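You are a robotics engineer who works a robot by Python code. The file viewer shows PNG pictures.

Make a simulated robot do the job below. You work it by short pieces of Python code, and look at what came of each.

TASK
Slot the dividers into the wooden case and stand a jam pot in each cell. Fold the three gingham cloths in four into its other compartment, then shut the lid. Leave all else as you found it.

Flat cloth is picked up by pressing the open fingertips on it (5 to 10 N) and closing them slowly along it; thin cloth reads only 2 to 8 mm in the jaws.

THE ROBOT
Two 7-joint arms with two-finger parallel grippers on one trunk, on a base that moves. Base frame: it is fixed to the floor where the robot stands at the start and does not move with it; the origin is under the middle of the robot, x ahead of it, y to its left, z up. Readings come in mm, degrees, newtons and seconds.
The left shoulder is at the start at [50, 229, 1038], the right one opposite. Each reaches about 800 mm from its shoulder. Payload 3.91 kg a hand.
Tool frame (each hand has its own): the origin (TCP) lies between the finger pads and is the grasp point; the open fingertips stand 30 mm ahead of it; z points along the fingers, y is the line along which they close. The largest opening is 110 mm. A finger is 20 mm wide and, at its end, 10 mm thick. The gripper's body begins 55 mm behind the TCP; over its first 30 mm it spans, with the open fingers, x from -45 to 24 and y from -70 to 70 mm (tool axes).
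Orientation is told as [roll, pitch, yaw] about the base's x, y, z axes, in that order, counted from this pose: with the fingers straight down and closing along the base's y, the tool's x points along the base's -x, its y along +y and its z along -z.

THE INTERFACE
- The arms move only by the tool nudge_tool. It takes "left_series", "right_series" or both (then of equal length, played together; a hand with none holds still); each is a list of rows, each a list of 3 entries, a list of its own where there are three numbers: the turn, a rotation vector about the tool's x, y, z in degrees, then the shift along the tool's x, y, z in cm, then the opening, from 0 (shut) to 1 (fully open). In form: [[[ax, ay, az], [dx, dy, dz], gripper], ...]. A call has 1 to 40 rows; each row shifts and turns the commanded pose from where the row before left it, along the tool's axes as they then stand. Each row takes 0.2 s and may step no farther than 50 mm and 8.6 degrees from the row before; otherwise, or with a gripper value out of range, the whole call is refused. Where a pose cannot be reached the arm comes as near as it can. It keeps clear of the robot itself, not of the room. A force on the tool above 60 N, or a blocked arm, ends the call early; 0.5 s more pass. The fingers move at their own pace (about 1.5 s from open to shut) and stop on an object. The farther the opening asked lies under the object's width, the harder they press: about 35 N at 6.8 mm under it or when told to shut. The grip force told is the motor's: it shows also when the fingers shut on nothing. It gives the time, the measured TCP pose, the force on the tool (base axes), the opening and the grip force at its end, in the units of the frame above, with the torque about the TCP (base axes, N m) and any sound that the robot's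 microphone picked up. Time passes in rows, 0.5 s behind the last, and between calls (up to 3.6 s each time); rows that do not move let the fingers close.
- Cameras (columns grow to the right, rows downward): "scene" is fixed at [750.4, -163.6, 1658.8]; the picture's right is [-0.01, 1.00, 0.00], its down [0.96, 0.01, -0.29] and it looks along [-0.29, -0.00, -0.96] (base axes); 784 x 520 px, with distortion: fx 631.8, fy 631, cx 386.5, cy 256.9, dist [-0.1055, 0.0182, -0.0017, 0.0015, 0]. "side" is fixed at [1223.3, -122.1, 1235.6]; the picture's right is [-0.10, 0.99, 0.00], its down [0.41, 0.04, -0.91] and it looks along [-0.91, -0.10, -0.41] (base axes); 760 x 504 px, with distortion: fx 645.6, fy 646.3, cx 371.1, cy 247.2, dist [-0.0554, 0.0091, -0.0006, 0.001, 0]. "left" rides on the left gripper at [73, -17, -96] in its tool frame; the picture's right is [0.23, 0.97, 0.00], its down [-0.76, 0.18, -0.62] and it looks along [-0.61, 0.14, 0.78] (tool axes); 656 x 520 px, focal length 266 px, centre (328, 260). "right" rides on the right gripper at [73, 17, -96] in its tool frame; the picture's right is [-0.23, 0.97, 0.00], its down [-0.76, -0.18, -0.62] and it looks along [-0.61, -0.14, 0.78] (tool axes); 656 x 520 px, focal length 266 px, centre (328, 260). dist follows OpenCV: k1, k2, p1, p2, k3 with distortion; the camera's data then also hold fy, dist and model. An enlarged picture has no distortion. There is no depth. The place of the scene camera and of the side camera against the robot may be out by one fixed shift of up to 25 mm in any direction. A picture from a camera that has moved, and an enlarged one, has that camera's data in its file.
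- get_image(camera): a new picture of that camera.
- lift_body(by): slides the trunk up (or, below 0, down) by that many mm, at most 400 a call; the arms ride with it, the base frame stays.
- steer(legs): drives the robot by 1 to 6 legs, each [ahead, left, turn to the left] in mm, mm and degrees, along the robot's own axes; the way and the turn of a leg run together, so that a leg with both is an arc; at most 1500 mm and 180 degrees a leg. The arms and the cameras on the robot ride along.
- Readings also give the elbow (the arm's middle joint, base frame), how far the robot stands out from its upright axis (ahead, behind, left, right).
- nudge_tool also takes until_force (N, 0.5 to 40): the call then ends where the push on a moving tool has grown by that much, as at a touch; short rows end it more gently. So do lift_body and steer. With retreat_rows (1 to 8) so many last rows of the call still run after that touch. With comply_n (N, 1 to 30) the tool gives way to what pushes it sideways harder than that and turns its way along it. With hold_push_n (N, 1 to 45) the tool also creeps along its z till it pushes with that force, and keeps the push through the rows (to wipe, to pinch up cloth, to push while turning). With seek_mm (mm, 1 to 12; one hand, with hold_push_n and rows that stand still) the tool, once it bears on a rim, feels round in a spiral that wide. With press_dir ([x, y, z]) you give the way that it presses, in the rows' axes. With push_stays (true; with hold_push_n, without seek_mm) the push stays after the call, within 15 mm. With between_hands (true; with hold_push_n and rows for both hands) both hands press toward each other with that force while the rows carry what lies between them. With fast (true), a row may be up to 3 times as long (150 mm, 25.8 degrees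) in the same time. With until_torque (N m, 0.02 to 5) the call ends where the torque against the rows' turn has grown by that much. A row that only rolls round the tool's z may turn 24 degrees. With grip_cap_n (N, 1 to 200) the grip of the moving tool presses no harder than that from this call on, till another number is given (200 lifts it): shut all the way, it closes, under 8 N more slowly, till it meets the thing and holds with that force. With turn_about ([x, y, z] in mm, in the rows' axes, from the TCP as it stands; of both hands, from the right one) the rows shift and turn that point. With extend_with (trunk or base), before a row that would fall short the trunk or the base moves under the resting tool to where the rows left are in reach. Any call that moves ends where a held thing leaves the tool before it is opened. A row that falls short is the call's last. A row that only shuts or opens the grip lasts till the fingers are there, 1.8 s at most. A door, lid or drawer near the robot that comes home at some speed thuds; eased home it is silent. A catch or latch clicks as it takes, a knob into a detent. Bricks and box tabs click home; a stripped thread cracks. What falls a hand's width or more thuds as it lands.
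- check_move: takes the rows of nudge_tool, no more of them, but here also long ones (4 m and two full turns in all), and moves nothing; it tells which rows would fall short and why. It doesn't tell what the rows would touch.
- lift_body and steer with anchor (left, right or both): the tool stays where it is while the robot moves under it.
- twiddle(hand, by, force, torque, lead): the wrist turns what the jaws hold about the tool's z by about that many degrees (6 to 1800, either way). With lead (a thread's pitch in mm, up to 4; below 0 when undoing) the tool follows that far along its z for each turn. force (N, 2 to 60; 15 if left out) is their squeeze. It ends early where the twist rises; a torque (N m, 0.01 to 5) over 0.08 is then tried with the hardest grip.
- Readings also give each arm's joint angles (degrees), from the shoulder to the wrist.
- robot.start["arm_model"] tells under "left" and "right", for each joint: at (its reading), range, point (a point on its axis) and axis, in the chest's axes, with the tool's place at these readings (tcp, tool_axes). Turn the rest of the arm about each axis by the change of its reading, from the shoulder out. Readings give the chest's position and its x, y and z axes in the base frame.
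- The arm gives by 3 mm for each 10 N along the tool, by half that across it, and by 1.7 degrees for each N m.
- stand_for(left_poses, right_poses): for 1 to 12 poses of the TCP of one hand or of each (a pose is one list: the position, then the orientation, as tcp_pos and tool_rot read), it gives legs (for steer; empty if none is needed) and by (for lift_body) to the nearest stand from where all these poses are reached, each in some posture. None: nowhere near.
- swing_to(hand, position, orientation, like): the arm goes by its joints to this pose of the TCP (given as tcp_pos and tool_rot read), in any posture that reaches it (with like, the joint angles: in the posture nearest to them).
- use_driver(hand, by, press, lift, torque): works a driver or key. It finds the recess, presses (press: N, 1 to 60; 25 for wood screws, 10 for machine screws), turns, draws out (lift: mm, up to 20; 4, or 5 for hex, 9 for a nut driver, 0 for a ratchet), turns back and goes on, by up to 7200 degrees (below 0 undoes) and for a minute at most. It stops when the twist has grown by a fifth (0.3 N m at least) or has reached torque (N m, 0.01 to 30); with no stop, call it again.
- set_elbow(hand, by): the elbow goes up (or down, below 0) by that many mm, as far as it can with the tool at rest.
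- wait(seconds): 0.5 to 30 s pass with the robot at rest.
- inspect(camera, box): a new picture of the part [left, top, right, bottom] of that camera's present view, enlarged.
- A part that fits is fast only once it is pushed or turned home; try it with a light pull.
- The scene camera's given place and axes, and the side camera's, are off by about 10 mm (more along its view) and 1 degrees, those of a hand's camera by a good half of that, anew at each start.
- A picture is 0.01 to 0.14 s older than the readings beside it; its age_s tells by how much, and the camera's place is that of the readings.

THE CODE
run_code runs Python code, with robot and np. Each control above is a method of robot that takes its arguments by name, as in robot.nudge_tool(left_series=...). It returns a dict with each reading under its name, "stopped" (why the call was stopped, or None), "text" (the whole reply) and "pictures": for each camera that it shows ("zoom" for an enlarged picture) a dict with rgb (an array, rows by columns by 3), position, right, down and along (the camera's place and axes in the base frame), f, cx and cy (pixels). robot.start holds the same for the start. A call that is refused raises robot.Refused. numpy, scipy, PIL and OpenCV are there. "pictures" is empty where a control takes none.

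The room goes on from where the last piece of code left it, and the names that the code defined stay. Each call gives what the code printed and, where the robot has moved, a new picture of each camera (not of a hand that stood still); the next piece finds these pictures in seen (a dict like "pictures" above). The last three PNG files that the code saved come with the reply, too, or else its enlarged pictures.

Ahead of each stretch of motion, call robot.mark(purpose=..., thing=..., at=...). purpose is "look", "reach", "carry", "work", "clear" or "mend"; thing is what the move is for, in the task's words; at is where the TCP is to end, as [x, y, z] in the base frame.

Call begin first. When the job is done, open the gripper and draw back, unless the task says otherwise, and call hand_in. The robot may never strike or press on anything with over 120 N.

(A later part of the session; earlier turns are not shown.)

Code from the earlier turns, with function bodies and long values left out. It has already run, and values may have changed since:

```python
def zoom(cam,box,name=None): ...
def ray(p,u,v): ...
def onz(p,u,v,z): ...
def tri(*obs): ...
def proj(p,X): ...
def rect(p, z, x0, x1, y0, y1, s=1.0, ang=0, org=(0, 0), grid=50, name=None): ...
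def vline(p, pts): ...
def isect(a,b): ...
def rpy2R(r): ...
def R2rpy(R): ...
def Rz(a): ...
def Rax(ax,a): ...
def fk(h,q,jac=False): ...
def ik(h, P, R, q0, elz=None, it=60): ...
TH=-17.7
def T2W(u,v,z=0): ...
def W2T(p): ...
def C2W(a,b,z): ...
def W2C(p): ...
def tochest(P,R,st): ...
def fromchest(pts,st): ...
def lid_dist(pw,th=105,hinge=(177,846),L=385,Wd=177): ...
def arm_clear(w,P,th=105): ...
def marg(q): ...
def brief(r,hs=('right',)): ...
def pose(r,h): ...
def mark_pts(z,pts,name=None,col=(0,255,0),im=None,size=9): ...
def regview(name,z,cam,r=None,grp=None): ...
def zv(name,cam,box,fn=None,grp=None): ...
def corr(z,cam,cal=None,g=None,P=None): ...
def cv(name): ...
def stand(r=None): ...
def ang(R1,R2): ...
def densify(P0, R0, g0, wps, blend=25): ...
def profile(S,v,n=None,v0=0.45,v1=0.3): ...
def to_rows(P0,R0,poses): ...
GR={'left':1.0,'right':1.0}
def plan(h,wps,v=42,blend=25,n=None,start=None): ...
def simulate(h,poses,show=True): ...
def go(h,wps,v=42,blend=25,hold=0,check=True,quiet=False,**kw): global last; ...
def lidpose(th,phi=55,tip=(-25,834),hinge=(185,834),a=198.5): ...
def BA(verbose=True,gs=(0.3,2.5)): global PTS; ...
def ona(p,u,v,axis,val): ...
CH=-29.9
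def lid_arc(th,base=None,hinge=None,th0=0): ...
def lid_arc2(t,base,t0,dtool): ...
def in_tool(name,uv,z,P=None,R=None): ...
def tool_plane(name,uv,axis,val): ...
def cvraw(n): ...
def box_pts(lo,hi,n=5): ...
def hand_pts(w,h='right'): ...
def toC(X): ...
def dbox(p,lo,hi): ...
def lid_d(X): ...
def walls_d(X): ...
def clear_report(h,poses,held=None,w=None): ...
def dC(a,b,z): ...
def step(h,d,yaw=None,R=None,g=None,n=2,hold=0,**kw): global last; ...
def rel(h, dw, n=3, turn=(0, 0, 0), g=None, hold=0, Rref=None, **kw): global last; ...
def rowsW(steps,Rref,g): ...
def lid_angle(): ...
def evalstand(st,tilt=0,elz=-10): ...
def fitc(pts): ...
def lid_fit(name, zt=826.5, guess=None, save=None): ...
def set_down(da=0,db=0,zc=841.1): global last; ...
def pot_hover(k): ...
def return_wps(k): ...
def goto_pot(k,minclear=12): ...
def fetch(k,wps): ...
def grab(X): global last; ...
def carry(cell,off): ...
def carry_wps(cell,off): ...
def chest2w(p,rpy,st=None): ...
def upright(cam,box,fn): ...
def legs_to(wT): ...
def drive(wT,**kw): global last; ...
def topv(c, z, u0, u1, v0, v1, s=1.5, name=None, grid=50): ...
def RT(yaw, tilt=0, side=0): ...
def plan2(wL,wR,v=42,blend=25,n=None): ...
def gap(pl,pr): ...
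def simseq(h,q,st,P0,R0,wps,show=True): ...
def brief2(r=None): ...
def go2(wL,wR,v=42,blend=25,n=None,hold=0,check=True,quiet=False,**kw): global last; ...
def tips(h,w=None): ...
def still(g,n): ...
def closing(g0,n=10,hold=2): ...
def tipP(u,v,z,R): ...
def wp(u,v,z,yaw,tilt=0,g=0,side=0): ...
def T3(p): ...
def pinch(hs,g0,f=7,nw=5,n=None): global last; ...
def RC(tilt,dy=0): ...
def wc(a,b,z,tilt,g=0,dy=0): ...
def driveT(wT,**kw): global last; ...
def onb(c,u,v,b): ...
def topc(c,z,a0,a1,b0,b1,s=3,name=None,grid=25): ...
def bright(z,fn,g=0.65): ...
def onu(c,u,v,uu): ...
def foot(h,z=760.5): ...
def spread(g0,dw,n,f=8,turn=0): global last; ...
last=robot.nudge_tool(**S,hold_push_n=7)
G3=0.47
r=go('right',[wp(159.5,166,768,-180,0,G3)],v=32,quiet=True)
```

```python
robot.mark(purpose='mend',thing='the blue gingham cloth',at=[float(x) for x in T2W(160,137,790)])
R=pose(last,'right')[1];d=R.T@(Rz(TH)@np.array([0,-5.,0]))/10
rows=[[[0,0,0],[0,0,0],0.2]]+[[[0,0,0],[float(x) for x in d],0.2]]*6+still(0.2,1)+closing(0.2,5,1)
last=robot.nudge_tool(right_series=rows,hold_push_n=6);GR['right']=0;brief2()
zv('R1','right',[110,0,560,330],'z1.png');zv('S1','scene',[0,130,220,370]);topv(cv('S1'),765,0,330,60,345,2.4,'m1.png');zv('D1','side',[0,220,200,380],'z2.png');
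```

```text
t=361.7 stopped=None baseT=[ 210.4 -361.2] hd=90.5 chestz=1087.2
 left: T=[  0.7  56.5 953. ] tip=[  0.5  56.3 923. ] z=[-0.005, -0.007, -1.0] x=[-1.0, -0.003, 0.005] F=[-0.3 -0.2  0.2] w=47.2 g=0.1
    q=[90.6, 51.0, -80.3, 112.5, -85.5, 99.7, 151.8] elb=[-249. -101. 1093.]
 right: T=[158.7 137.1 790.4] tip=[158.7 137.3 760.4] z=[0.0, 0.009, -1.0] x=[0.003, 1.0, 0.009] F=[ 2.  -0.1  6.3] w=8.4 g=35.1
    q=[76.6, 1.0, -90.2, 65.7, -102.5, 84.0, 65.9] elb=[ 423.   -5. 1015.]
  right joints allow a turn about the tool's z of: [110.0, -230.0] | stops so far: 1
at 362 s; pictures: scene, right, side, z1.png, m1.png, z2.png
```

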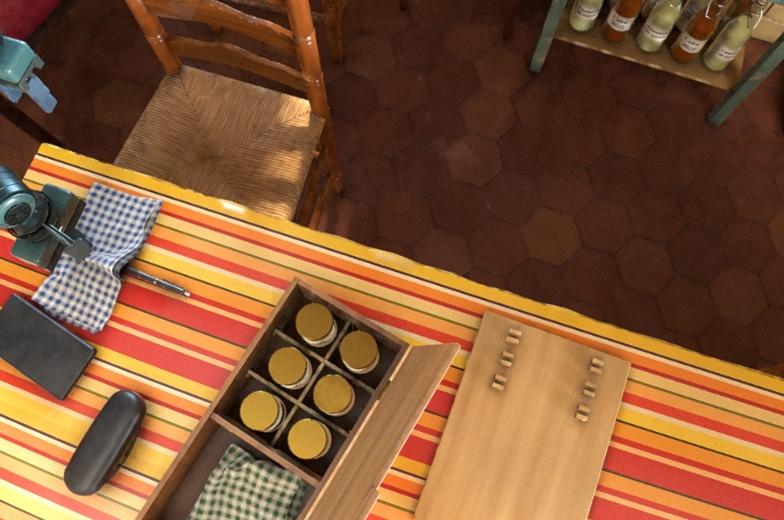

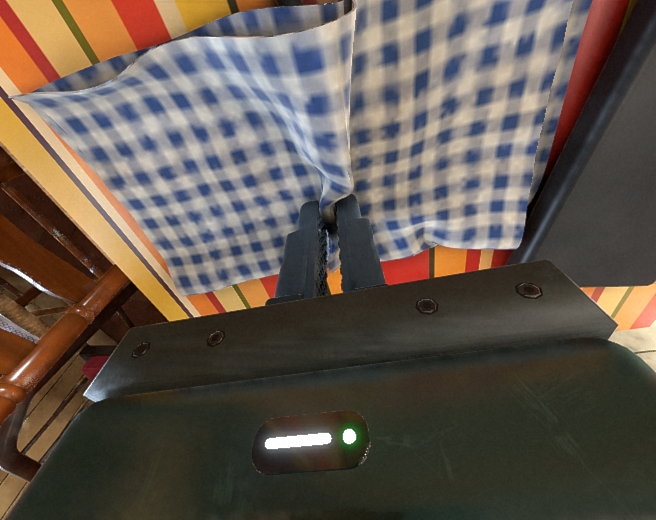

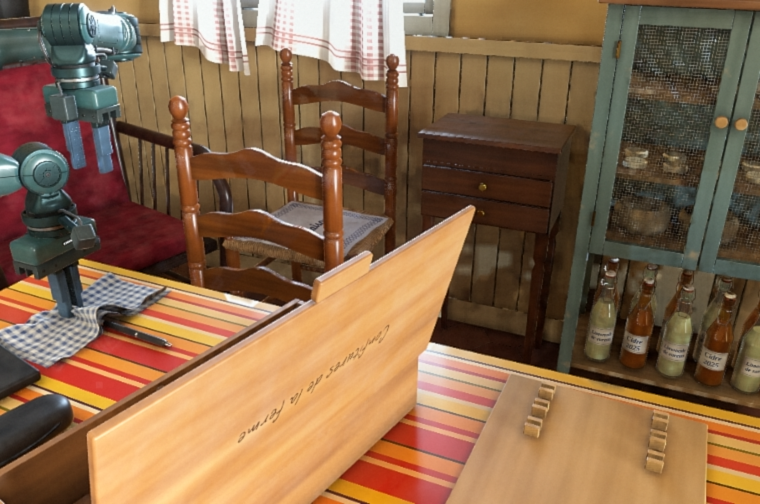

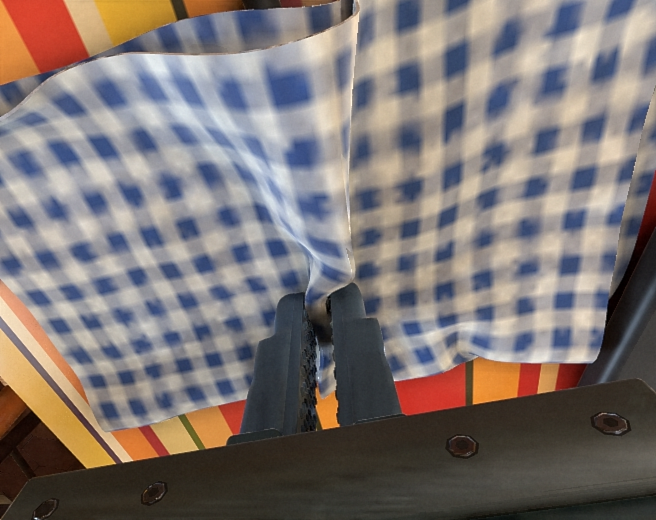

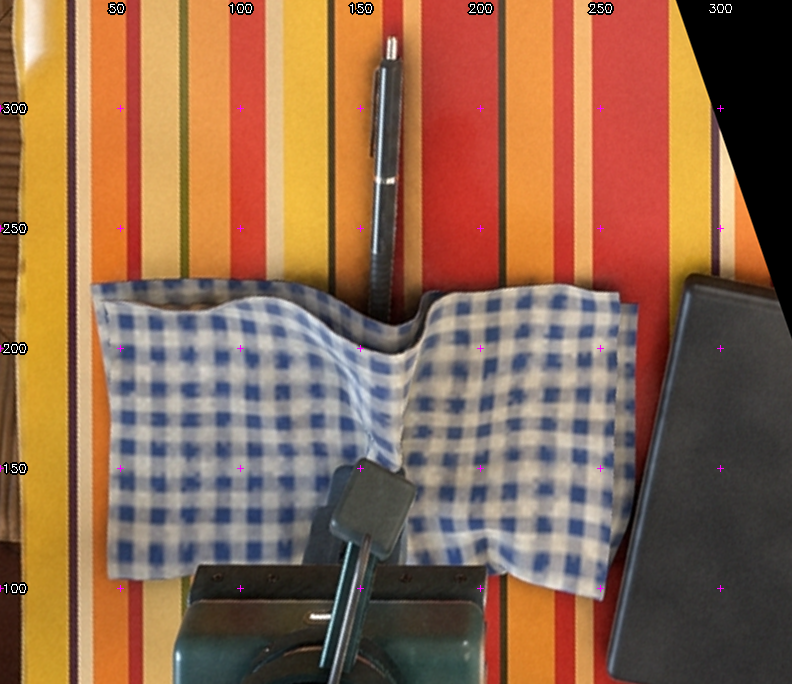

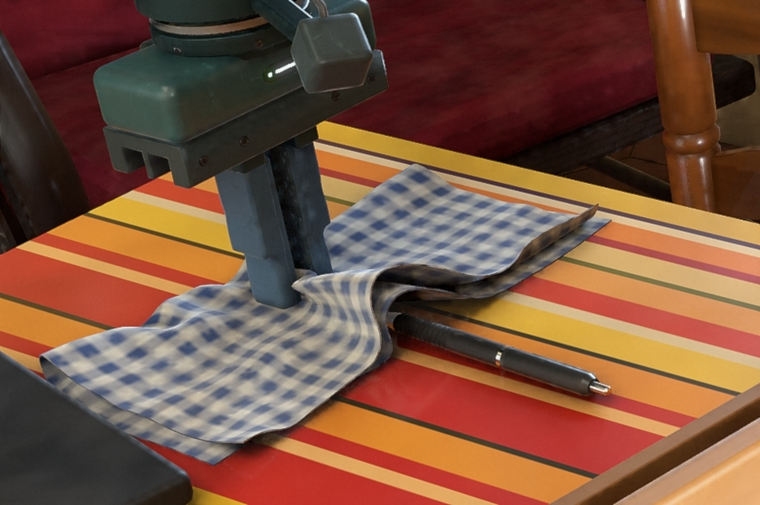

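```python
robot.mark(purpose='carry',thing='the blue gingham cloth',at=[float(x) for x in wc(296,62,800,12)[0]])
r=go('right',[wp(160,137,885,-180,0,0),wp(300,200,975,-150,0,0)],v=26,blend=45,quiet=True);brief2()
zv('R1','right',[200,0,480,300],'z1.png');zv('a2','scene',[0,270,170,470],'z2.png');zv('a3','side',[0,170,160,400],'z3.png')
```

```text
t=365.0 stopped=None baseT=[ 210.4 -361.1] hd=90.5 chestz=1087.1
 left: T=[  0.5  56.9 952.7] tip=[  0.4  56.6 922.7] z=[-0.005, -0.007, -1.0] x=[-1.0, -0.003, 0.005] F=[-0.4 -0.3  0.4] w=47.2 g=0.1
    q=[90.6, 51.0, -80.3, 112.5, -85.5, 99.7, 151.8] elb=[-249. -101. 1093.]
 right: T=[ 300.6  201.3 1001.6] tip=[300.6 201.1 971.6] z=[-0.001, -0.009, -1.0] x=[-0.505, 0.863, -0.007] F=[ 1.1 -0.5 -0.5] w=6.6 g=35.3
    q=[95.8, 16.6, -79.3, 64.3, -89.9, 103.8, 18.4] elb=[ 507.   -5. 1121.]
  right joints allow a turn about the tool's z of: [150.0, -190.0] | stops so far: 1
at 365 s; pictures: scene, right, side, z1.png, z2.png, z3.png
```

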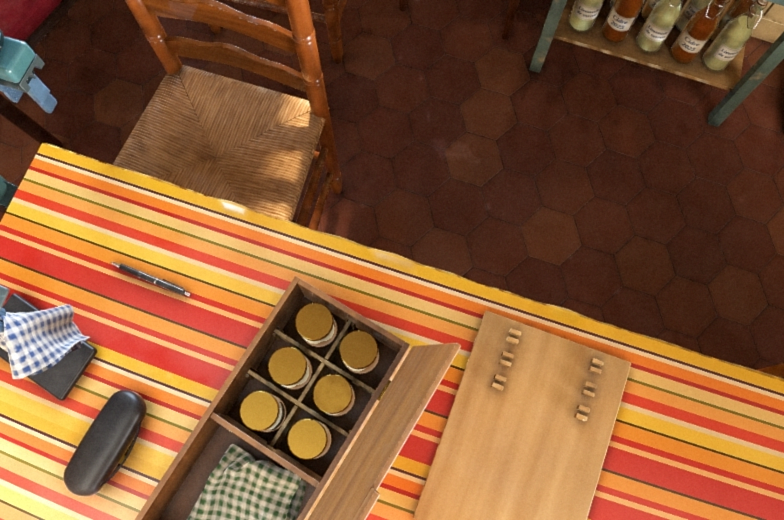

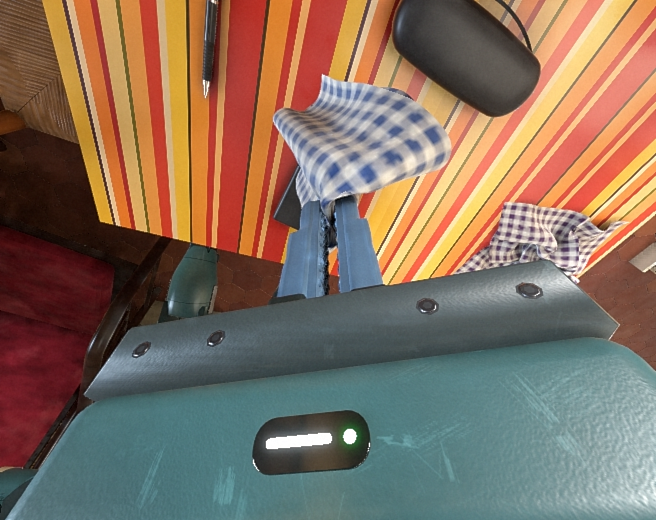

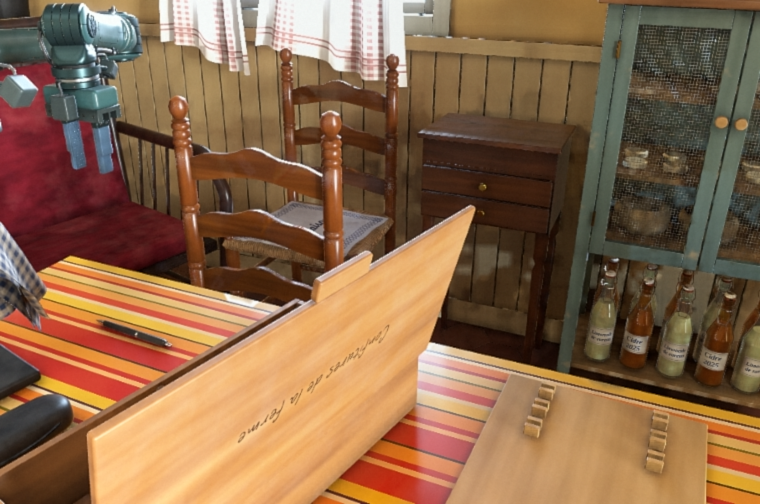

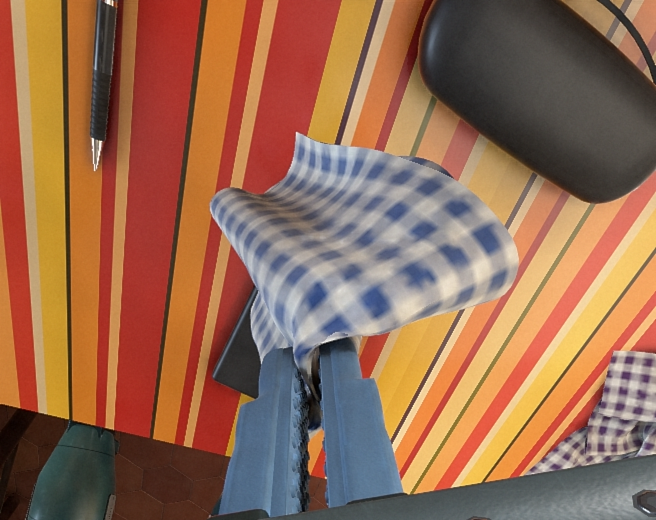

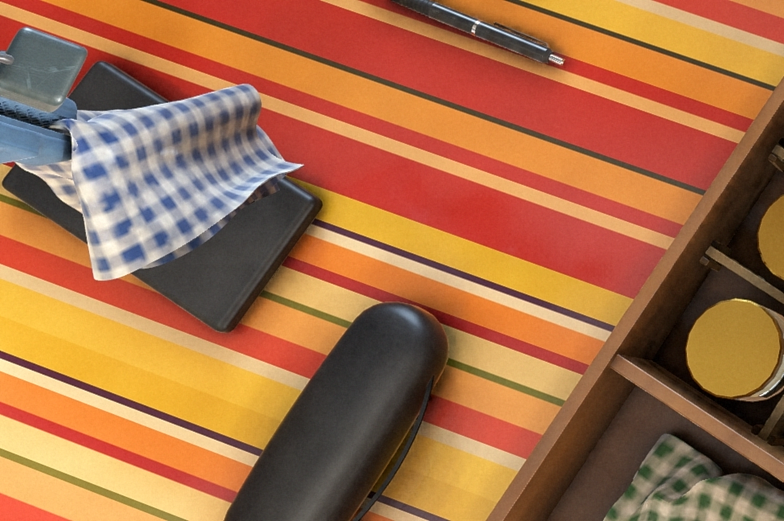

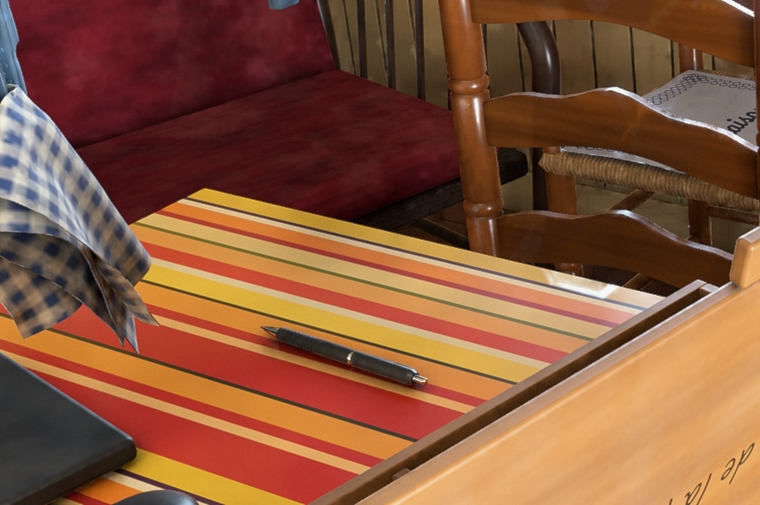

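```python
P,R=pose(last,'right');tip=P+30*R[:,2]
for nm,o in (('ridge end',[('R1',515,265),('a2',97,280)]),('L corner',[('R1',297,132),('a2',303,166),('a3',158,325)]),('flute',[('R1',212,205),('a2',250,87),('a3',150,262)]),('R corner?',[('R1',440,165),('a2',240,210)]),('low1',[('a2',277,188),('a3',135,350)]),('low2',[('a2',150,267),('a3',25,338)])):
    X,e=tri(*[(cv(n),u,v) for n,u,v in o]);print(nm,T3(X),'tool',(R.T@(X-tip)).round(0),e)
bright(zv('a4','side',[0,215,80,345]),'z1.png',0.7);bright(zv('a5','scene',[0,290,100,390]),'z2.png',0.8);zv('a6','left',[230,240,450,350],'z3.png');
```

```text
ridge end [347.6 248.5 963.7] tool [17. 65.  7.] [0.8, 0.8]
L corner [274.1 252.3 844.8] tool [ 58.   4. 126.] [5.1, 3.6, 2.0]
flute [243.8 214.2 859.5] tool [ 41. -42. 112.] [5.0, 2.7, 3.2]
R corner? [311.9 268.5 928.3] tool [53. 44. 43.] [14.2, 14.2]
low1 [283.8 240.4 832.5] tool [ 43.   6. 139.] [3.5, 3.5]
low2 [335.5 222.2 866.5] tool [  1.  41. 105.] [11.2, 11.2]
at 366 s; pictures: z1.png, z2.png, z3.png
```

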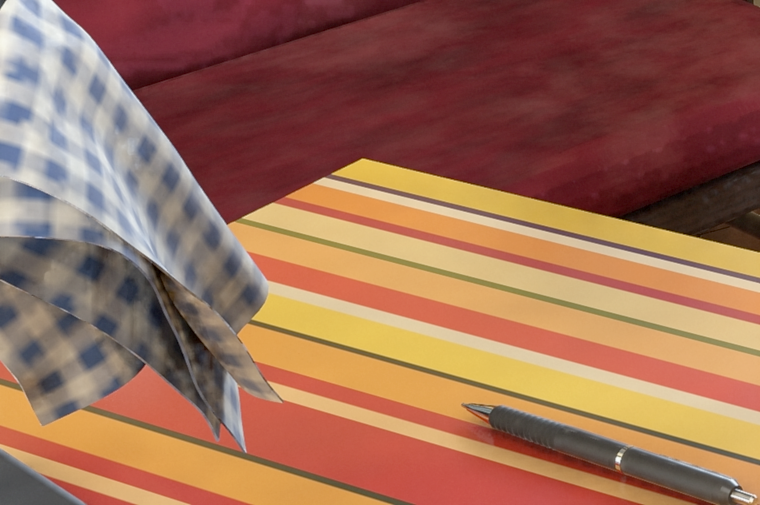

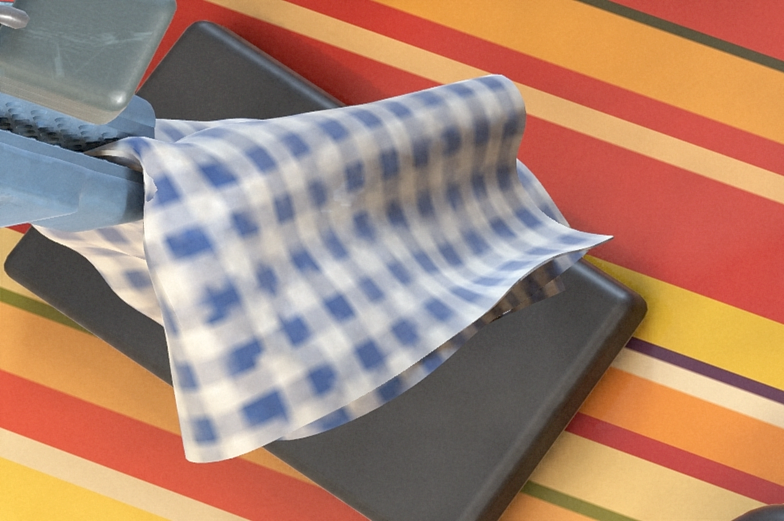

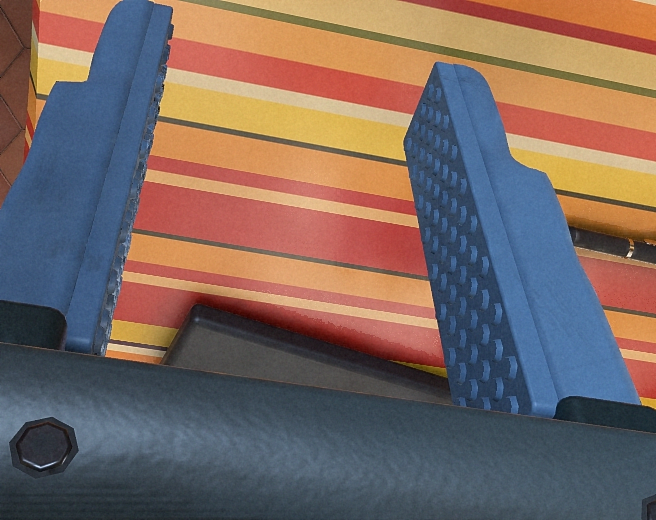

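```python
def wpp(u,v,z,yaw,tilt=0,pitch=0,g=0):
    R=RT(yaw,tilt)@Rax([0,1,0],-pitch);return (tipP(u,v,z,R),R,g)
w=wpp(385,190,985,-105,15,42)
rows,poses=plan('right',[w],36);o=simulate('right',poses)
r=go('right',[w],v=36,quiet=True);brief2()
zv('R1','right',[200,0,480,300],'z1.png');bright(zv('a2','scene',[0,330,130,480]),'z2.png',0.8);bright(zv('a3','side',[0,215,110,400]),'z3.png',0.7)
```

```text
sim end q [ 108.784    9.743 -109.544   66.655  -93.173  113.968  -20.899] max err 0.0 0.0 elbow [ 742.233 -883.093 1180.192]
t=368.6 stopped=None baseT=[ 210.4 -361.1] hd=90.5 chestz=1087.2
 left: T=[  0.5  57.  952.7] tip=[  0.4  56.7 922.7] z=[-0.005, -0.007, -1.0] x=[-1.0, -0.003, 0.005] F=[-0.5 -0.4 -0.1] w=47.2 g=0.1
    q=[90.6, 51.0, -80.3, 112.5, -85.5, 99.7, 151.8] elb=[-249. -101. 1093.]
 right: T=[ 366.2  189.2 1007.4] tip=[385.6 190.  984.5] z=[0.647, 0.026, -0.762] x=[-0.716, 0.363, -0.596] F=[ 0.6 -0.1 -0.5] w=6.3 g=34.6
    q=[115.0, 6.6, -121.2, 66.5, -82.8, 106.8, -21.0] elb=[ 456.  -20. 1209.]
  right joints allow a turn about the tool's z of: [190.0, -150.0] | stops so far: 1
at 369 s; pictures: scene, right, side, z1.png, z2.png, z3.png
```

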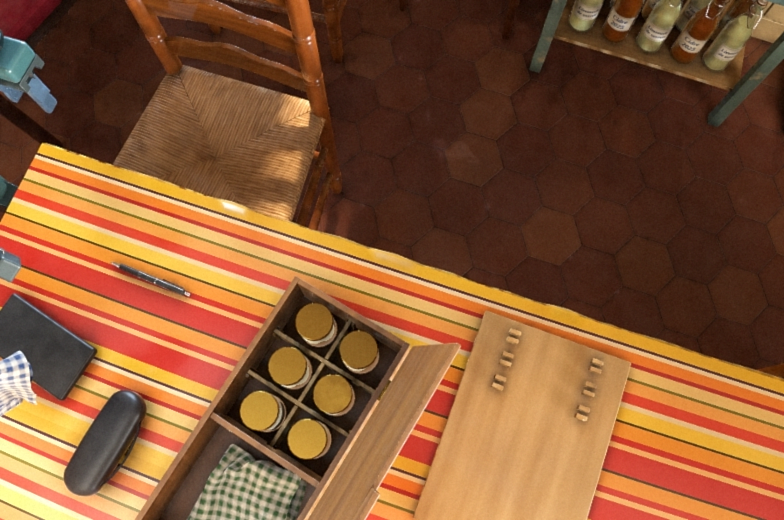

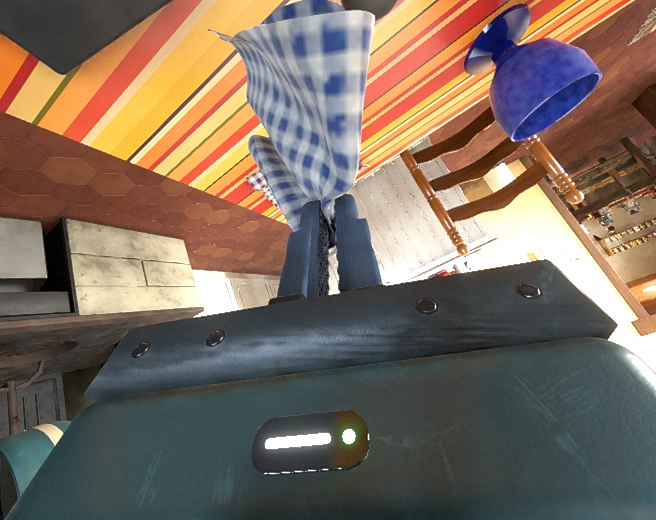

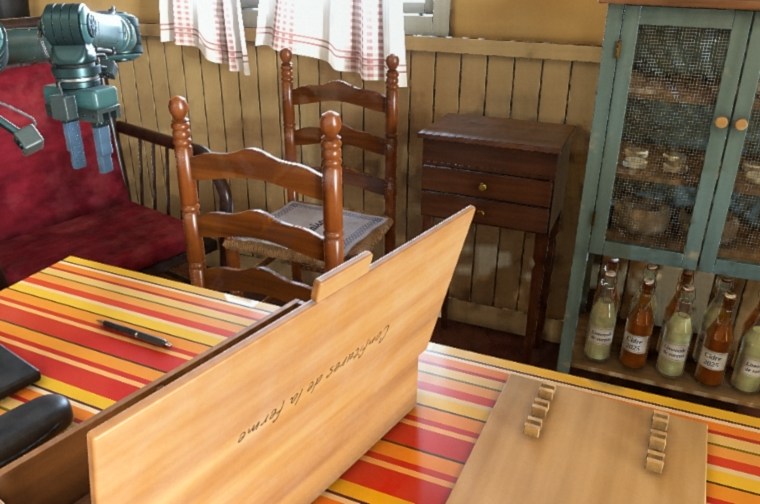

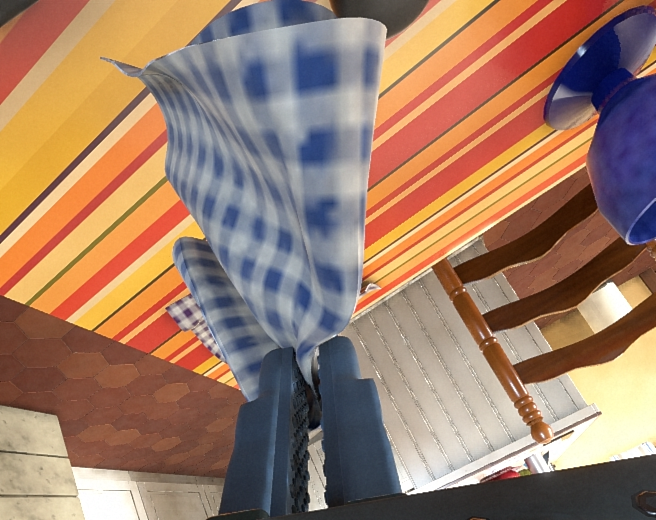

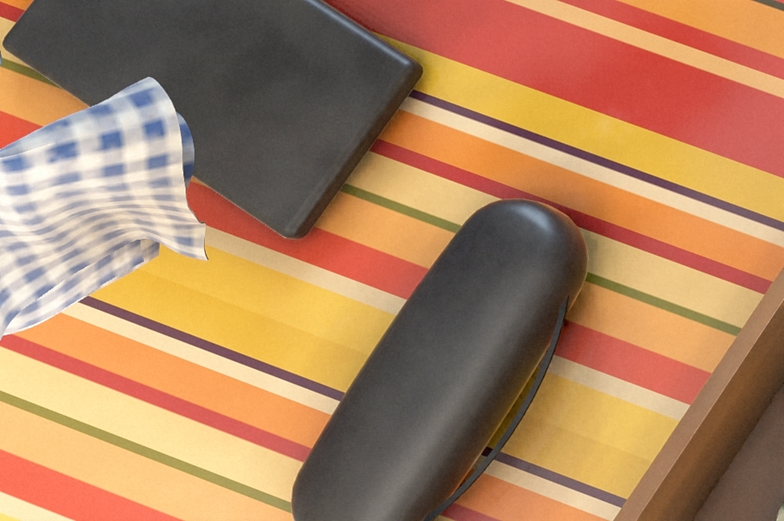

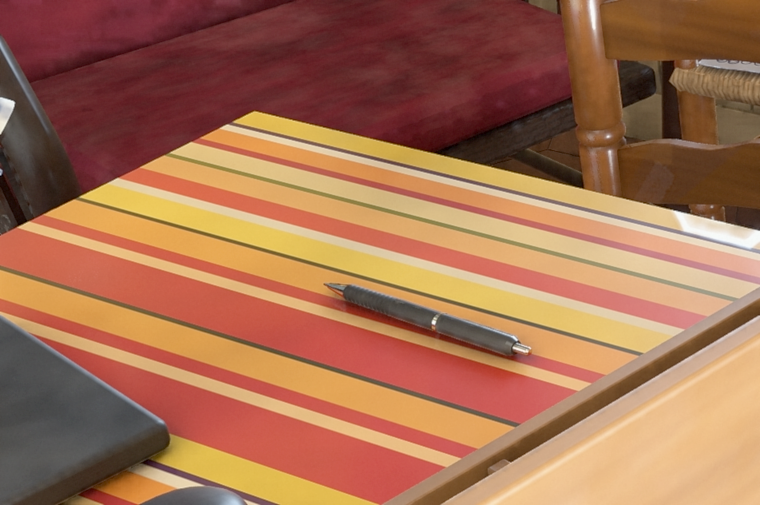

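```python
def wcp(a,b,z,tilt,pitch=0,g=0,dy=0):
    R=RC(tilt,dy)@Rax([0,1,0],-pitch);return (C2W(a,b,z)-30*R[:,2],R,g)
q=last['right_joint angles'];P,R=pose(last,'right')
for t in np.linspace(0,1,9)[1:]:
    b=T2W(210+200*t,-361+7*t);st=(b[0],b[1],90.5+57.5*t+TH,1087);q,ep,er,pts=ik('right',*tochest(P,R,st),q)
print(q.round(),ep,er)
simseq('right',q,st,P,R,[wcp(335,100,995,30,38),wcp(335,140,915,42,35),wcp(337,100,840,30,18),wcp(337,64,797,10,4)])
print(np.round(legs_to([(410,-354,148)])))
```

```text
[ 141.   61. -145.  104.  -73.  114.   18.] 22.50263279401156 4.543170127763866
right [ 432.  498. 1015.] [ 106.   45. -145.   17.  -92.   91.  -44.] err 25.4 elbow [ 412.  164. 1133.]
right [440. 532. 933.] [  93.   46. -144.   15.  -92.   76.  -31.] err 3.7 elbow [ 411.  167. 1082.]
right [442. 493. 865.] [ 109.   64. -143.   51.  -96.   67.  -24.] err 0.0 elbow [ 513.  175. 1120.]
right [443. 466. 826.] [ 103.   70. -134.   46.  -74.   67.  -46.] err 0.0 elbow [ 540.  173. 1100.]
[[ -95. -185.   58.]]
at 369 s; pictures: none, as the robot has not moved
```

```python
def simpath(h,q,st,P0,R0,wps):
    Ps=[np.array(P0)]+[w[0] for w in wps];Rs=[R0]+[w[1] for w in wps];e=0;Q=[]
    for i in range(len(wps)):
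        at,S=densify(Ps[i],Rs[i],0,[(Ps[i+1],Rs[i+1],0)],0)
        for t in np.linspace(0,S,int(S/35)+2)[1:]:
            p,r,g=at(t);q,ep,er,pts=ik(h,*tochest(p,r,st),q);e=max(e,ep,er);Q.append(q)
    return q,e,np.array(Q)
layB=[wcp(335,100,990,30,33),wcp(335,140,915,42,30),wcp(337,100,840,30,16),wcp(337,64,797,10,4)]
for u0 in (290,330,370):
  for hd in (135,145,155):
    q=last['right_joint angles'];e0=0
    for t in np.linspace(0,1,9)[1:]:
        b=T2W(210+(u0-210)*t,-361+7*t);st=(b[0],b[1],90.5+(hd-90.5)*t+TH,1087);q,ep,er,pts=ik('right',*tochest(P,R,st),q);e0=max(e0,ep,er)
    q2,e,Q=simpath('right',q,st,P,R,layB)
    print(u0,hd,'anchor err',round(e0,1),q.round(),'lay err',round(e,1),'min j4',Q[:,3].min().round(),'min j3',Q[:,2].min().round(),'max j6',Q[:,5].max().round())
```

```text
290 135 anchor err 23.1 [ 141.   61. -142.  108.  -80.  113.    9.] lay err 20.1 min j4 17.0 min j3 -146.0 max j6 113.0
290 145 anchor err 98.6 [ 136.   78. -137.  110.  -88.  113.   13.] lay err 94.3 min j4 41.0 min j3 -138.0 max j6 113.0
290 155 anchor err 171.6 [ 131.   73. -145.  106.  -81.  114.   23.] lay err 0.0 min j4 49.0 min j3 -42.0 max j6 112.0
330 135 anchor err 0.0 [ 139.   53. -143.  104.  -74.  114.   10.] lay err 5.9 min j4 5.0 min j3 -146.0 max j6 113.0
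330 145 anchor err 62.6 [ 141.   69. -142.  109.  -81.  113.   16.] lay err 61.6 min j4 37.0 min j3 -144.0 max j6 113.0
330 155 anchor err 142.3 [ 134.   72. -143.  107.  -79.  114.   24.] lay err 143.5 min j4 48.0 min j3 -146.0 max j6 114.0
370 135 anchor err 0.0 [ 132.   47. -137.   98.  -72.  114.   11.] lay err 8.6 min j4 8.0 min j3 -146.0 max j6 113.0
370 145 anchor err 26.5 [ 143.   62. -145.  107.  -76.  114.   16.] lay err 27.6 min j4 30.0 min j3 -146.0 max j6 114.0
370 155 anchor err 107.0 [ 136.   77. -139.  108.  -82.  114.   22.] lay err 107.2 min j4 45.0 min j3 -142.0 max j6 114.0
at 369 s; pictures: none, as the robot has not moved
```

```python
for pre in (wpp(430,255,968,-103,25,32),wpp(425,290,975,-103,35,32)):
  q1,e1,_=simpath('right',last['right_joint angles'],stand(),P,R,[pre]);print('pre',q1.round(),round(e1,1))
  for u0 in (330,360,390):
    for hd in (142,148):
        q=q1;e0=0
        for t in np.linspace(0,1,9)[1:]:
            b=T2W(210+(u0-210)*t,-361+7*t);st=(b[0],b[1],90.5+(hd-90.5)*t+TH,1087);q,ep,er,pts=ik('right',*tochest(pre[0],pre[1],st),q);e0=max(e0,ep,er)
        q2,e,Q=simpath('right',q,st,pre[0],pre[1],layB)
        print(u0,hd,'anchor err',round(e0,1),q.round(),'lay err',round(e,1),'min j4',Q[:,3].min().round(),'min j3',Q[:,2].min().round(),'max j6',Q[:,5].max().round())
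```

```text
pre [ 115.   16. -122.   70.  -92.   90.  -23.] 0.0
330 142 anchor err 41.0 [ 147.   81. -144.  108. -105.  113.   -0.] lay err 27.5 min j4 31.0 min j3 -145.0 max j6 113.0
330 148 anchor err 44.3 [  36.  109.  -35.  117. -100.  111.    0.] lay err 0.0 min j4 41.0 min j3 -32.0 max j6 113.0
360 142 anchor err 31.9 [ 142.   77. -139.  108. -102.  111.    3.] lay err 21.4 min j4 24.0 min j3 -141.0 max j6 113.0
360 148 anchor err 79.0 [ 141.   85. -139.  105. -108.  110.    1.] lay err 66.3 min j4 37.0 min j3 -141.0 max j6 110.0
390 142 anchor err 24.7 [ 138.   72. -138.  106.  -98.  109.    6.] lay err 20.8 min j4 5.0 min j3 -140.0 max j6 113.0
390 148 anchor err 66.2 [ 139.   81. -138.  105. -104.  109.    5.] lay err 55.8 min j4 32.0 min j3 -139.0 max j6 112.0
pre [ 114.   15. -123.   68.  -98.   83.  -17.] 0.0
330 142 anchor err 39.2 [ 147.   81. -145.  107. -114.  109.    0.] lay err 23.7 min j4 31.0 min j3 -146.0 max j6 111.0
330 148 anchor err 44.1 [  36.  106.  -35.  116. -110.  110.    2.] lay err 0.0 min j4 41.0 min j3 -32.0 max j6 113.0
360 142 anchor err 3.7 [ 148.   77. -146.  109. -110.  113.    5.] lay err 0.0 min j4 24.0 min j3 -146.0 max j6 111.0
360 148 anchor err 79.1 [ 144.   84. -143.  102. -117.  106.    0.] lay err 63.8 min j4 37.0 min j3 -144.0 max j6 113.0
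390 142 anchor err 0.1 [ 143.   70. -144.  107. -105.  111.    9.] lay err 20.8 min j4 5.0 min j3 -144.0 max j6 108.0
390 148 anchor err 39.5 [ 146.   80. -145.  105. -112.  111.    6.] lay err 26.2 min j4 32.0 min j3 -146.0 max j6 114.0
at 369 s; pictures: none, as the robot has not moved
```

```python
for pre in (wpp(420,310,980,-103,38,32),):
  q1,e1,_=simpath('right',last['right_joint angles'],stand(),P,R,[pre]);print('pre',q1.round(),round(e1,1),fk('right',q1)[2][3].round())
  for ez in (60,20,-20):
    q1b,ep,er,pts=ik('right',*tochest(pre[0],pre[1],stand()),q1,elz=ez,it=200);print(ez,q1b.round(),round(ep,1),pts[3].round())
    for u0,hd in ((340,145),(365,146),(365,152)):
        q=q1b;e0=0
        for t in np.linspace(0,1,9)[1:]:
            b=T2W(210+(u0-210)*t,-361+7*t);st=(b[0],b[1],90.5+(hd-90.5)*t+TH,1087);q,ep,er,pts=ik('right',*tochest(pre[0],pre[1],st),q);e0=max(e0,ep,er)
        q2,e,Q=simpath('right',q,st,pre[0],pre[1],layB)
        print('  ',u0,hd,'anchor err',round(e0,1),q.round(),'lay err',round(e,1),'min j4',Q[:,3].min().round(),'min j3',Q[:,2].min().round(),'max j6',Q[:,5].max().round())
rows,poses=plan('right',[pre],36);print(robot.check_move(right_series=rows)['text'])
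```

```text
pre [ 113.   12. -123.   63.  -99.   81.  -17.] 0.0 [ 336. -279.  110.]
60 [ 102.   17. -102.   63. -118.   93.  -21.] 0.0 [ 346. -300.   60.]
   340 145 anchor err 27.3 [ 150.   85. -145.  106. -121.  113.   -1.] lay err 9.3 min j4 35.0 min j3 -146.0 max j6 113.0
   365 146 anchor err 27.9 [ 138.   85. -132.  107. -121.  112.   -0.] lay err 14.3 min j4 33.0 min j3 -135.0 max j6 112.0
   365 152 anchor err 21.2 [  40.  103.  -37.  113. -115.  113.    3.] lay err 0.0 min j4 42.0 min j3 -34.0 max j6 114.0
20 [  93.   17.  -85.   63. -132.  100.  -26.] 0.0 [ 351. -302.   20.]
   340 145 anchor err 27.0 [ 150.   85. -144.  106. -121.  114.   -2.] lay err 9.1 min j4 35.0 min j3 -146.0 max j6 114.0
   365 146 anchor err 21.3 [ 148.   82. -144.  106. -118.  113.    2.] lay err 5.0 min j4 33.0 min j3 -145.0 max j6 113.0
   365 152 anchor err 20.2 [  41.  103.  -38.  113. -115.  114.    3.] lay err 0.0 min j4 42.0 min j3 -35.0 max j6 114.0
-20 [  85.   15.  -68.   63. -148.  105.  -33.] 0.0 [ 353. -293.  -20.]
   340 145 anchor err 31.0 [ 141.   88. -134.  108. -124.  113.   -4.] lay err 15.8 min j4 35.0 min j3 -136.0 max j6 113.0
   365 146 anchor err 21.7 [ 149.   81. -145.  106. -117.  113.    2.] lay err 5.3 min j4 33.0 min j3 -146.0 max j6 113.0
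   365 152 anchor err 22.7 [  37.  104.  -35.  113. -114.  112.    4.] lay err 0.0 min j4 42.0 min j3 -32.0 max j6 114.0
every row is in reach
at 369 s; pictures: scene, side
```

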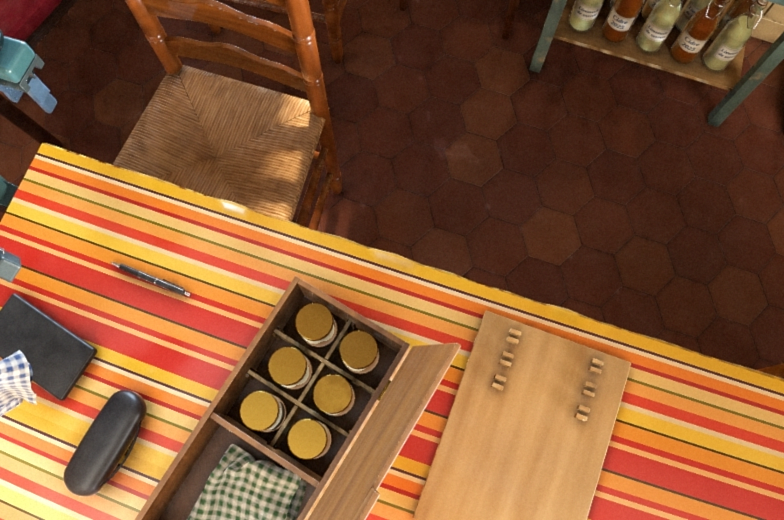

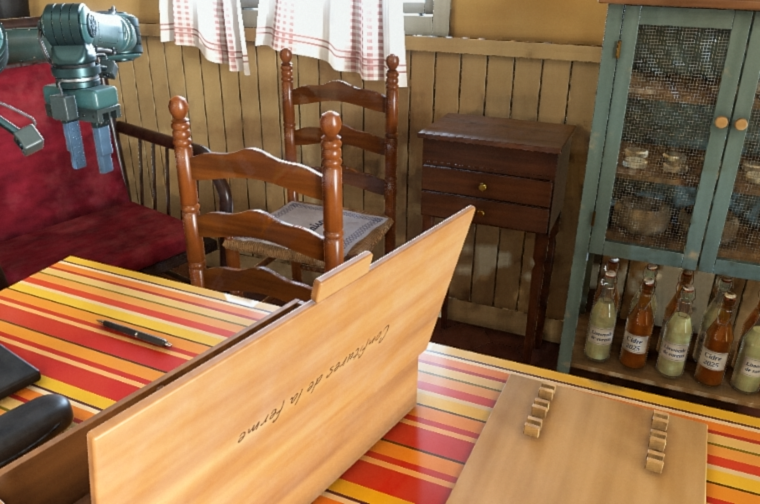

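```python
def simanchor(q,P,R,s0,s1,z=1087):
    e0=0
    for t in np.linspace(0,1,9)[1:]:
        s=np.array(s0)+(np.array(s1)-np.array(s0))*t;b=T2W(s[0],s[1]);st=(b[0],b[1],s[2]+TH,z);q,ep,er,pts=ik('right',*tochest(P,R,st),q);e0=max(e0,ep,er)
    return q,e0,st
for s1 in ((350,-354,124),(360,-354,128)):
    q,e0,st=simanchor(last['right_joint angles'],P,R,(210,-361,90.5),s1);print(s1,q.round(),round(e0,1))
    for mid in (wcp(335,70,992,32,33),wcp(335,40,992,32,33)):
        q1,e1,Q=simpath('right',q,st,P,R,[mid]);print('  mid',T3(mid[0]),q1.round(),round(e1,1))
        for s2 in ((350,-354,146),(350,-354,152)):
            q2,e2,st2=simanchor(q1,mid[0],mid[1],s1,s2);q3,e3,Q=simpath('right',q2,st2,mid[0],mid[1],layB[1:])
            print('     ',s2,q2.round(),round(e2,1),'lay',round(e3,1),'min j4',Q[:,3].min().round(),'min j3',Q[:,2].min().round(),'max j6',Q[:,5].max().round())
```

```text
(350, -354, 124) [ 123.   35. -128.   90.  -74.  114.    6.] 0.0
  mid [ 427.1  466.9 1013.3] [ 103.   22. -135.   21.  -92.   88.  -40.] 17.4
      (350, -354, 146) [ 129.   62. -146.   54. -108.   94.  -29.] 8.9 lay 0.0 min j4 37.0 min j3 -145.0 max j6 87.0
      (350, -354, 152) [ 140.   75. -146.   60. -120.  100.  -31.] 2.3 lay 0.0 min j4 45.0 min j3 -146.0 max j6 92.0
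  mid [ 420.7  437.6 1013.3] [ 105.   23. -133.   27.  -96.   91.  -36.] 0.0
      (350, -354, 146) [ 134.   67. -145.   66. -112.  100.  -24.] 0.0 lay 0.0 min j4 37.0 min j3 -145.0 max j6 93.0
      (350, -354, 152) [ 146.   80. -146.   71. -125.  107.  -28.] 0.0 lay 0.0 min j4 45.0 min j3 -146.0 max j6 99.0
(360, -354, 128) [ 126.   39. -131.   92.  -73.  114.    8.] 0.0
  mid [ 427.1  466.9 1013.3] [ 103.   25. -137.   18.  -92.   88.  -42.] 4.3
      (350, -354, 146) [ 128.   63. -145.   54. -109.   94.  -29.] 0.0 lay 0.0 min j4 37.0 min j3 -144.0 max j6 87.0
      (350, -354, 152) [ 140.   75. -145.   60. -121.  100.  -31.] 0.0 lay 0.0 min j4 45.0 min j3 -146.0 max j6 92.0
  mid [ 420.7  437.6 1013.3] [ 110.   30. -136.   37.  -96.   92.  -31.] 0.0
      (350, -354, 146) [ 134.   67. -145.   66. -112.  100.  -24.] 0.0 lay 0.0 min j4 37.0 min j3 -145.0 max j6 93.0
      (350, -354, 152) [ 146.   80. -146.   71. -126.  107.  -28.] 0.0 lay 0.0 min j4 45.0 min j3 -146.0 max j6 99.0
at 369 s; pictures: none, as the robot has not moved
```

```python
driveT([(358,-354,127)],anchor='right')
if not last['stopped']:
    r=go('right',[wcp(335,42,995,30,35)],v=32,quiet=True);brief2()
    zv('R1','right',[160,0,500,300],'z1.png');bright(zv('a2','scene',[40,400,240,520]),'z2.png',0.8);bright(zv('a3','side',[0,260,200,504]),'z3.png',0.7)
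```

```text
[[ -41. -145.   36.]]
t=374.9 stopped=None baseT=[ 360.2 -346.7] hd=127.0 chestz=1088.1
 left: T=[ -56.9 -142.2  952.8] tip=[ -56.9 -142.5  922.8] z=[0.0, -0.009, -1.0] x=[-0.8, -0.6, 0.005] F=[-0.3 -0.4  0.2] w=47.2 g=0.0
    q=[90.5, 51.0, -80.3, 112.5, -85.6, 99.6, 151.8] elb=[-164. -418. 1093.]
 right: T=[ 365.9  189.6 1007.2] tip=[385.1 190.5 984.2] z=[0.642, 0.03, -0.766] x=[-0.721, 0.363, -0.591] F=[ 0.8  0.6 -0.2] w=6.3 g=35.2
    q=[124.4, 38.6, -128.3, 92.6, -73.5, 114.1, 8.3] elb=[ 527.  109. 1220.]
  stops so far: 1
t=377.4 stopped=None baseT=[ 360.2 -346.7] hd=127.0 chestz=1088.8
 left: T=[ -56.8 -142.3  952.8] tip=[ -56.8 -142.6  922.8] z=[0.0, -0.009, -1.0] x=[-0.8, -0.6, 0.005] F=[-0.2 -0.3  0.3] w=47.2 g=0.0
    q=[90.5, 51.0, -80.4, 112.6, -85.7, 99.5, 151.8] elb=[-164. -418. 1094.]
 right: T=[ 420.1  441.  1016.2] tip=[439.6 449.3 994.9] z=[0.648, 0.277, -0.709] x=[-0.739, 0.453, -0.498] F=[ 0.8  0.2 -0.3] w=6.6 g=34.9
    q=[104.0, 26.5, -126.5, 26.1, -102.1, 95.5, -37.8] elb=[ 443.  126. 1146.]
  right joints allow a turn about the tool's z of: [210.0, -130.0] | stops so far: 1
at 378 s; pictures: scene, right, left, side, z1.png, z2.png, z3.png
```

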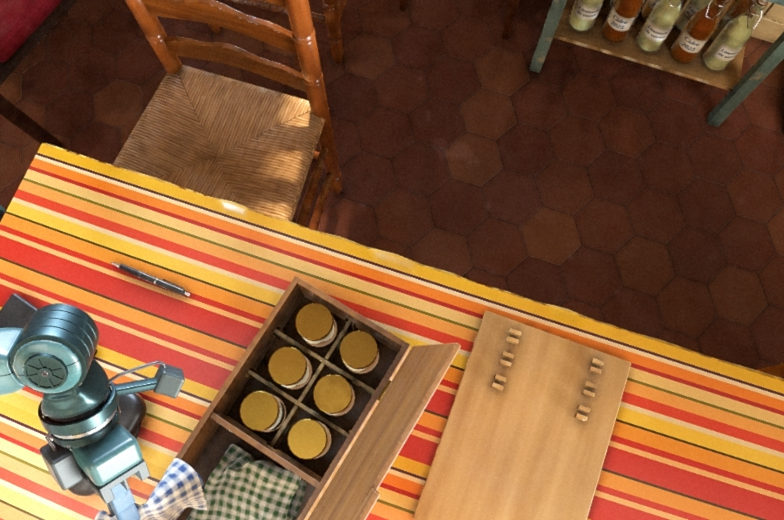

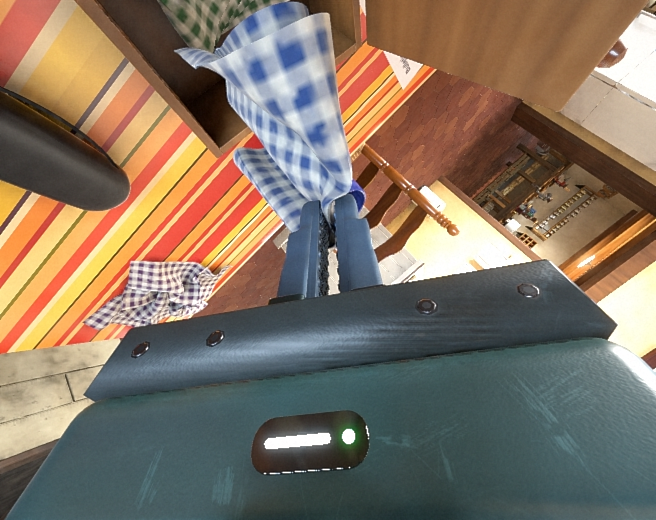

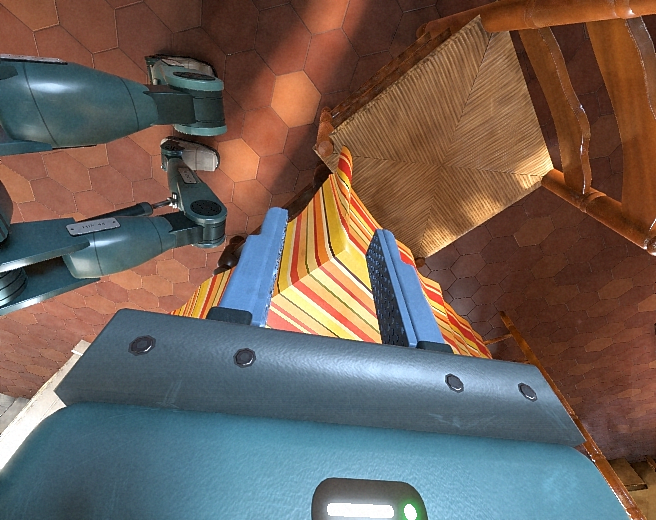

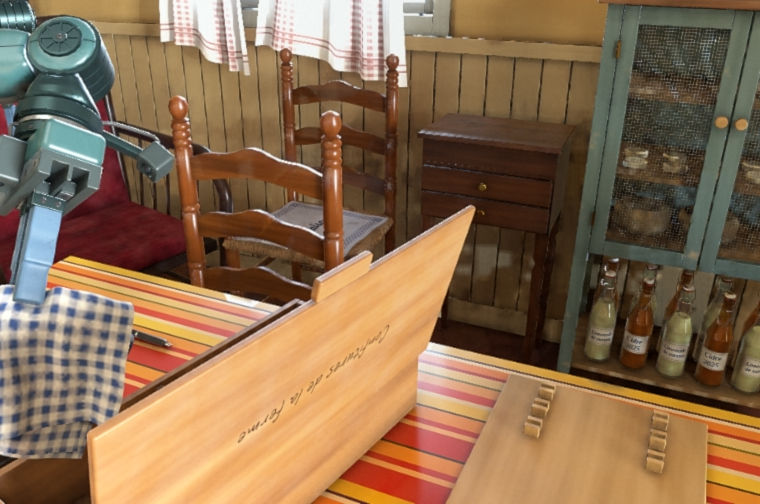

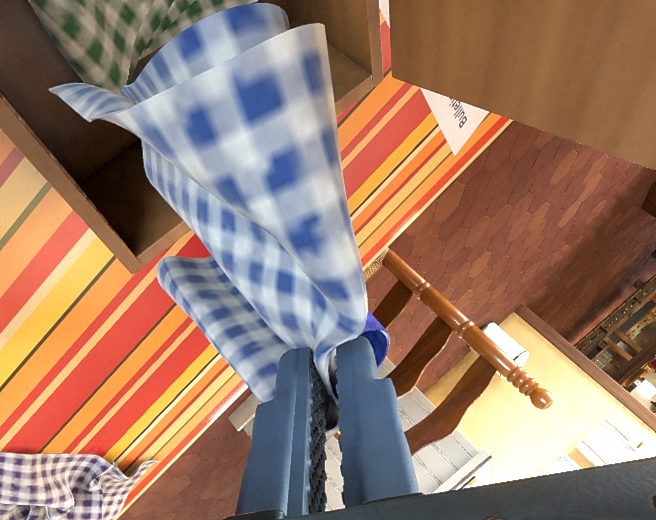

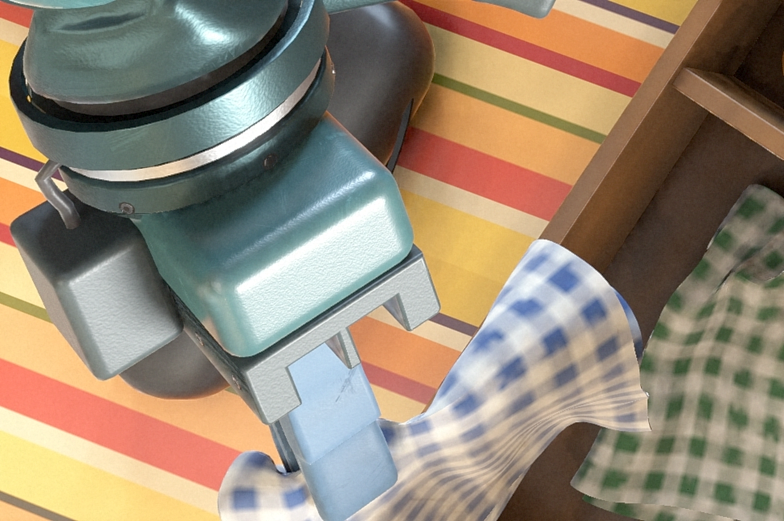

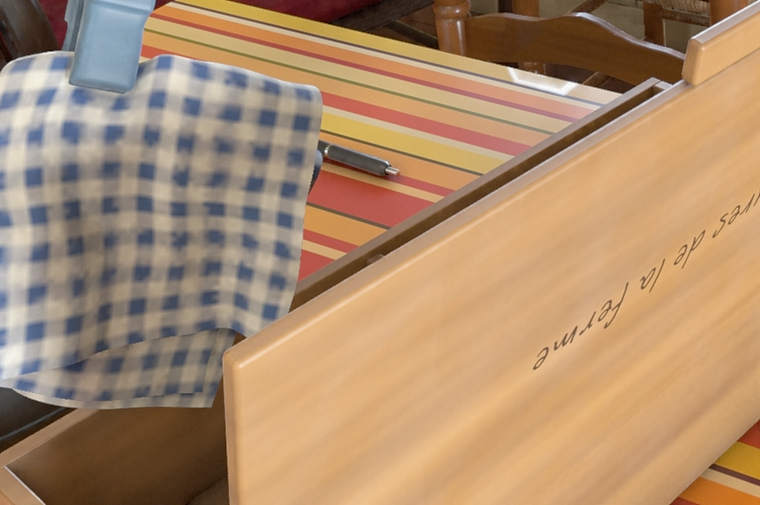

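```python
P,R=pose(last,'right');tip=P+30*R[:,2];print('tip told',W2C(tip).round(1))
X,e=tri((cv('a2'),362,503),(cv('a3'),103,89));far=tip+R[:,1]*(3.3+8);off=far-X;print('seen',W2C(X).round(1),e,'offset',Rz(-CH)@off)
def sh(n):
    c=dict(cv(n));c['position']=np.array(c['position'])+off;return c
for nm,o in (('ridge end',[(cv('R1'),322,27),(sh('a2'),540,241),(sh('a3'),320,90)]),('front corner',[(cv('R1'),50,90),(sh('a3'),212,406)]),('top corner',[(sh('a2'),650,428),(sh('a3'),288,318)]),('front spine end',[(cv('R1'),163,265),(sh('a3'),20,392)]),('ridge spine',[(sh('a2'),225,495),(sh('a3'),5,62)])):
    X,e=tri(*o);print(nm,(W2C(X)-W2C(tip)).round(0),e)
```

```text
tip told [334.6  42.1 994.9]
seen [326.9  49.1 996.6] [0.7, 0.7] offset [7.657 2.841 4.001]
ridge end [-77.  18. -18.] [9.1, 13.9, 9.8]
front corner [ -17.   -9. -168.] [1.9, 1.9]
top corner [ -32.   46. -103.] [1.0, 1.0]
front spine end [  44.  -20. -122.] [1.9, 1.9]
ridge spine [ 16. -22.  14.] [0.6, 0.6]
at 378 s; pictures: none, as the robot has not moved
```

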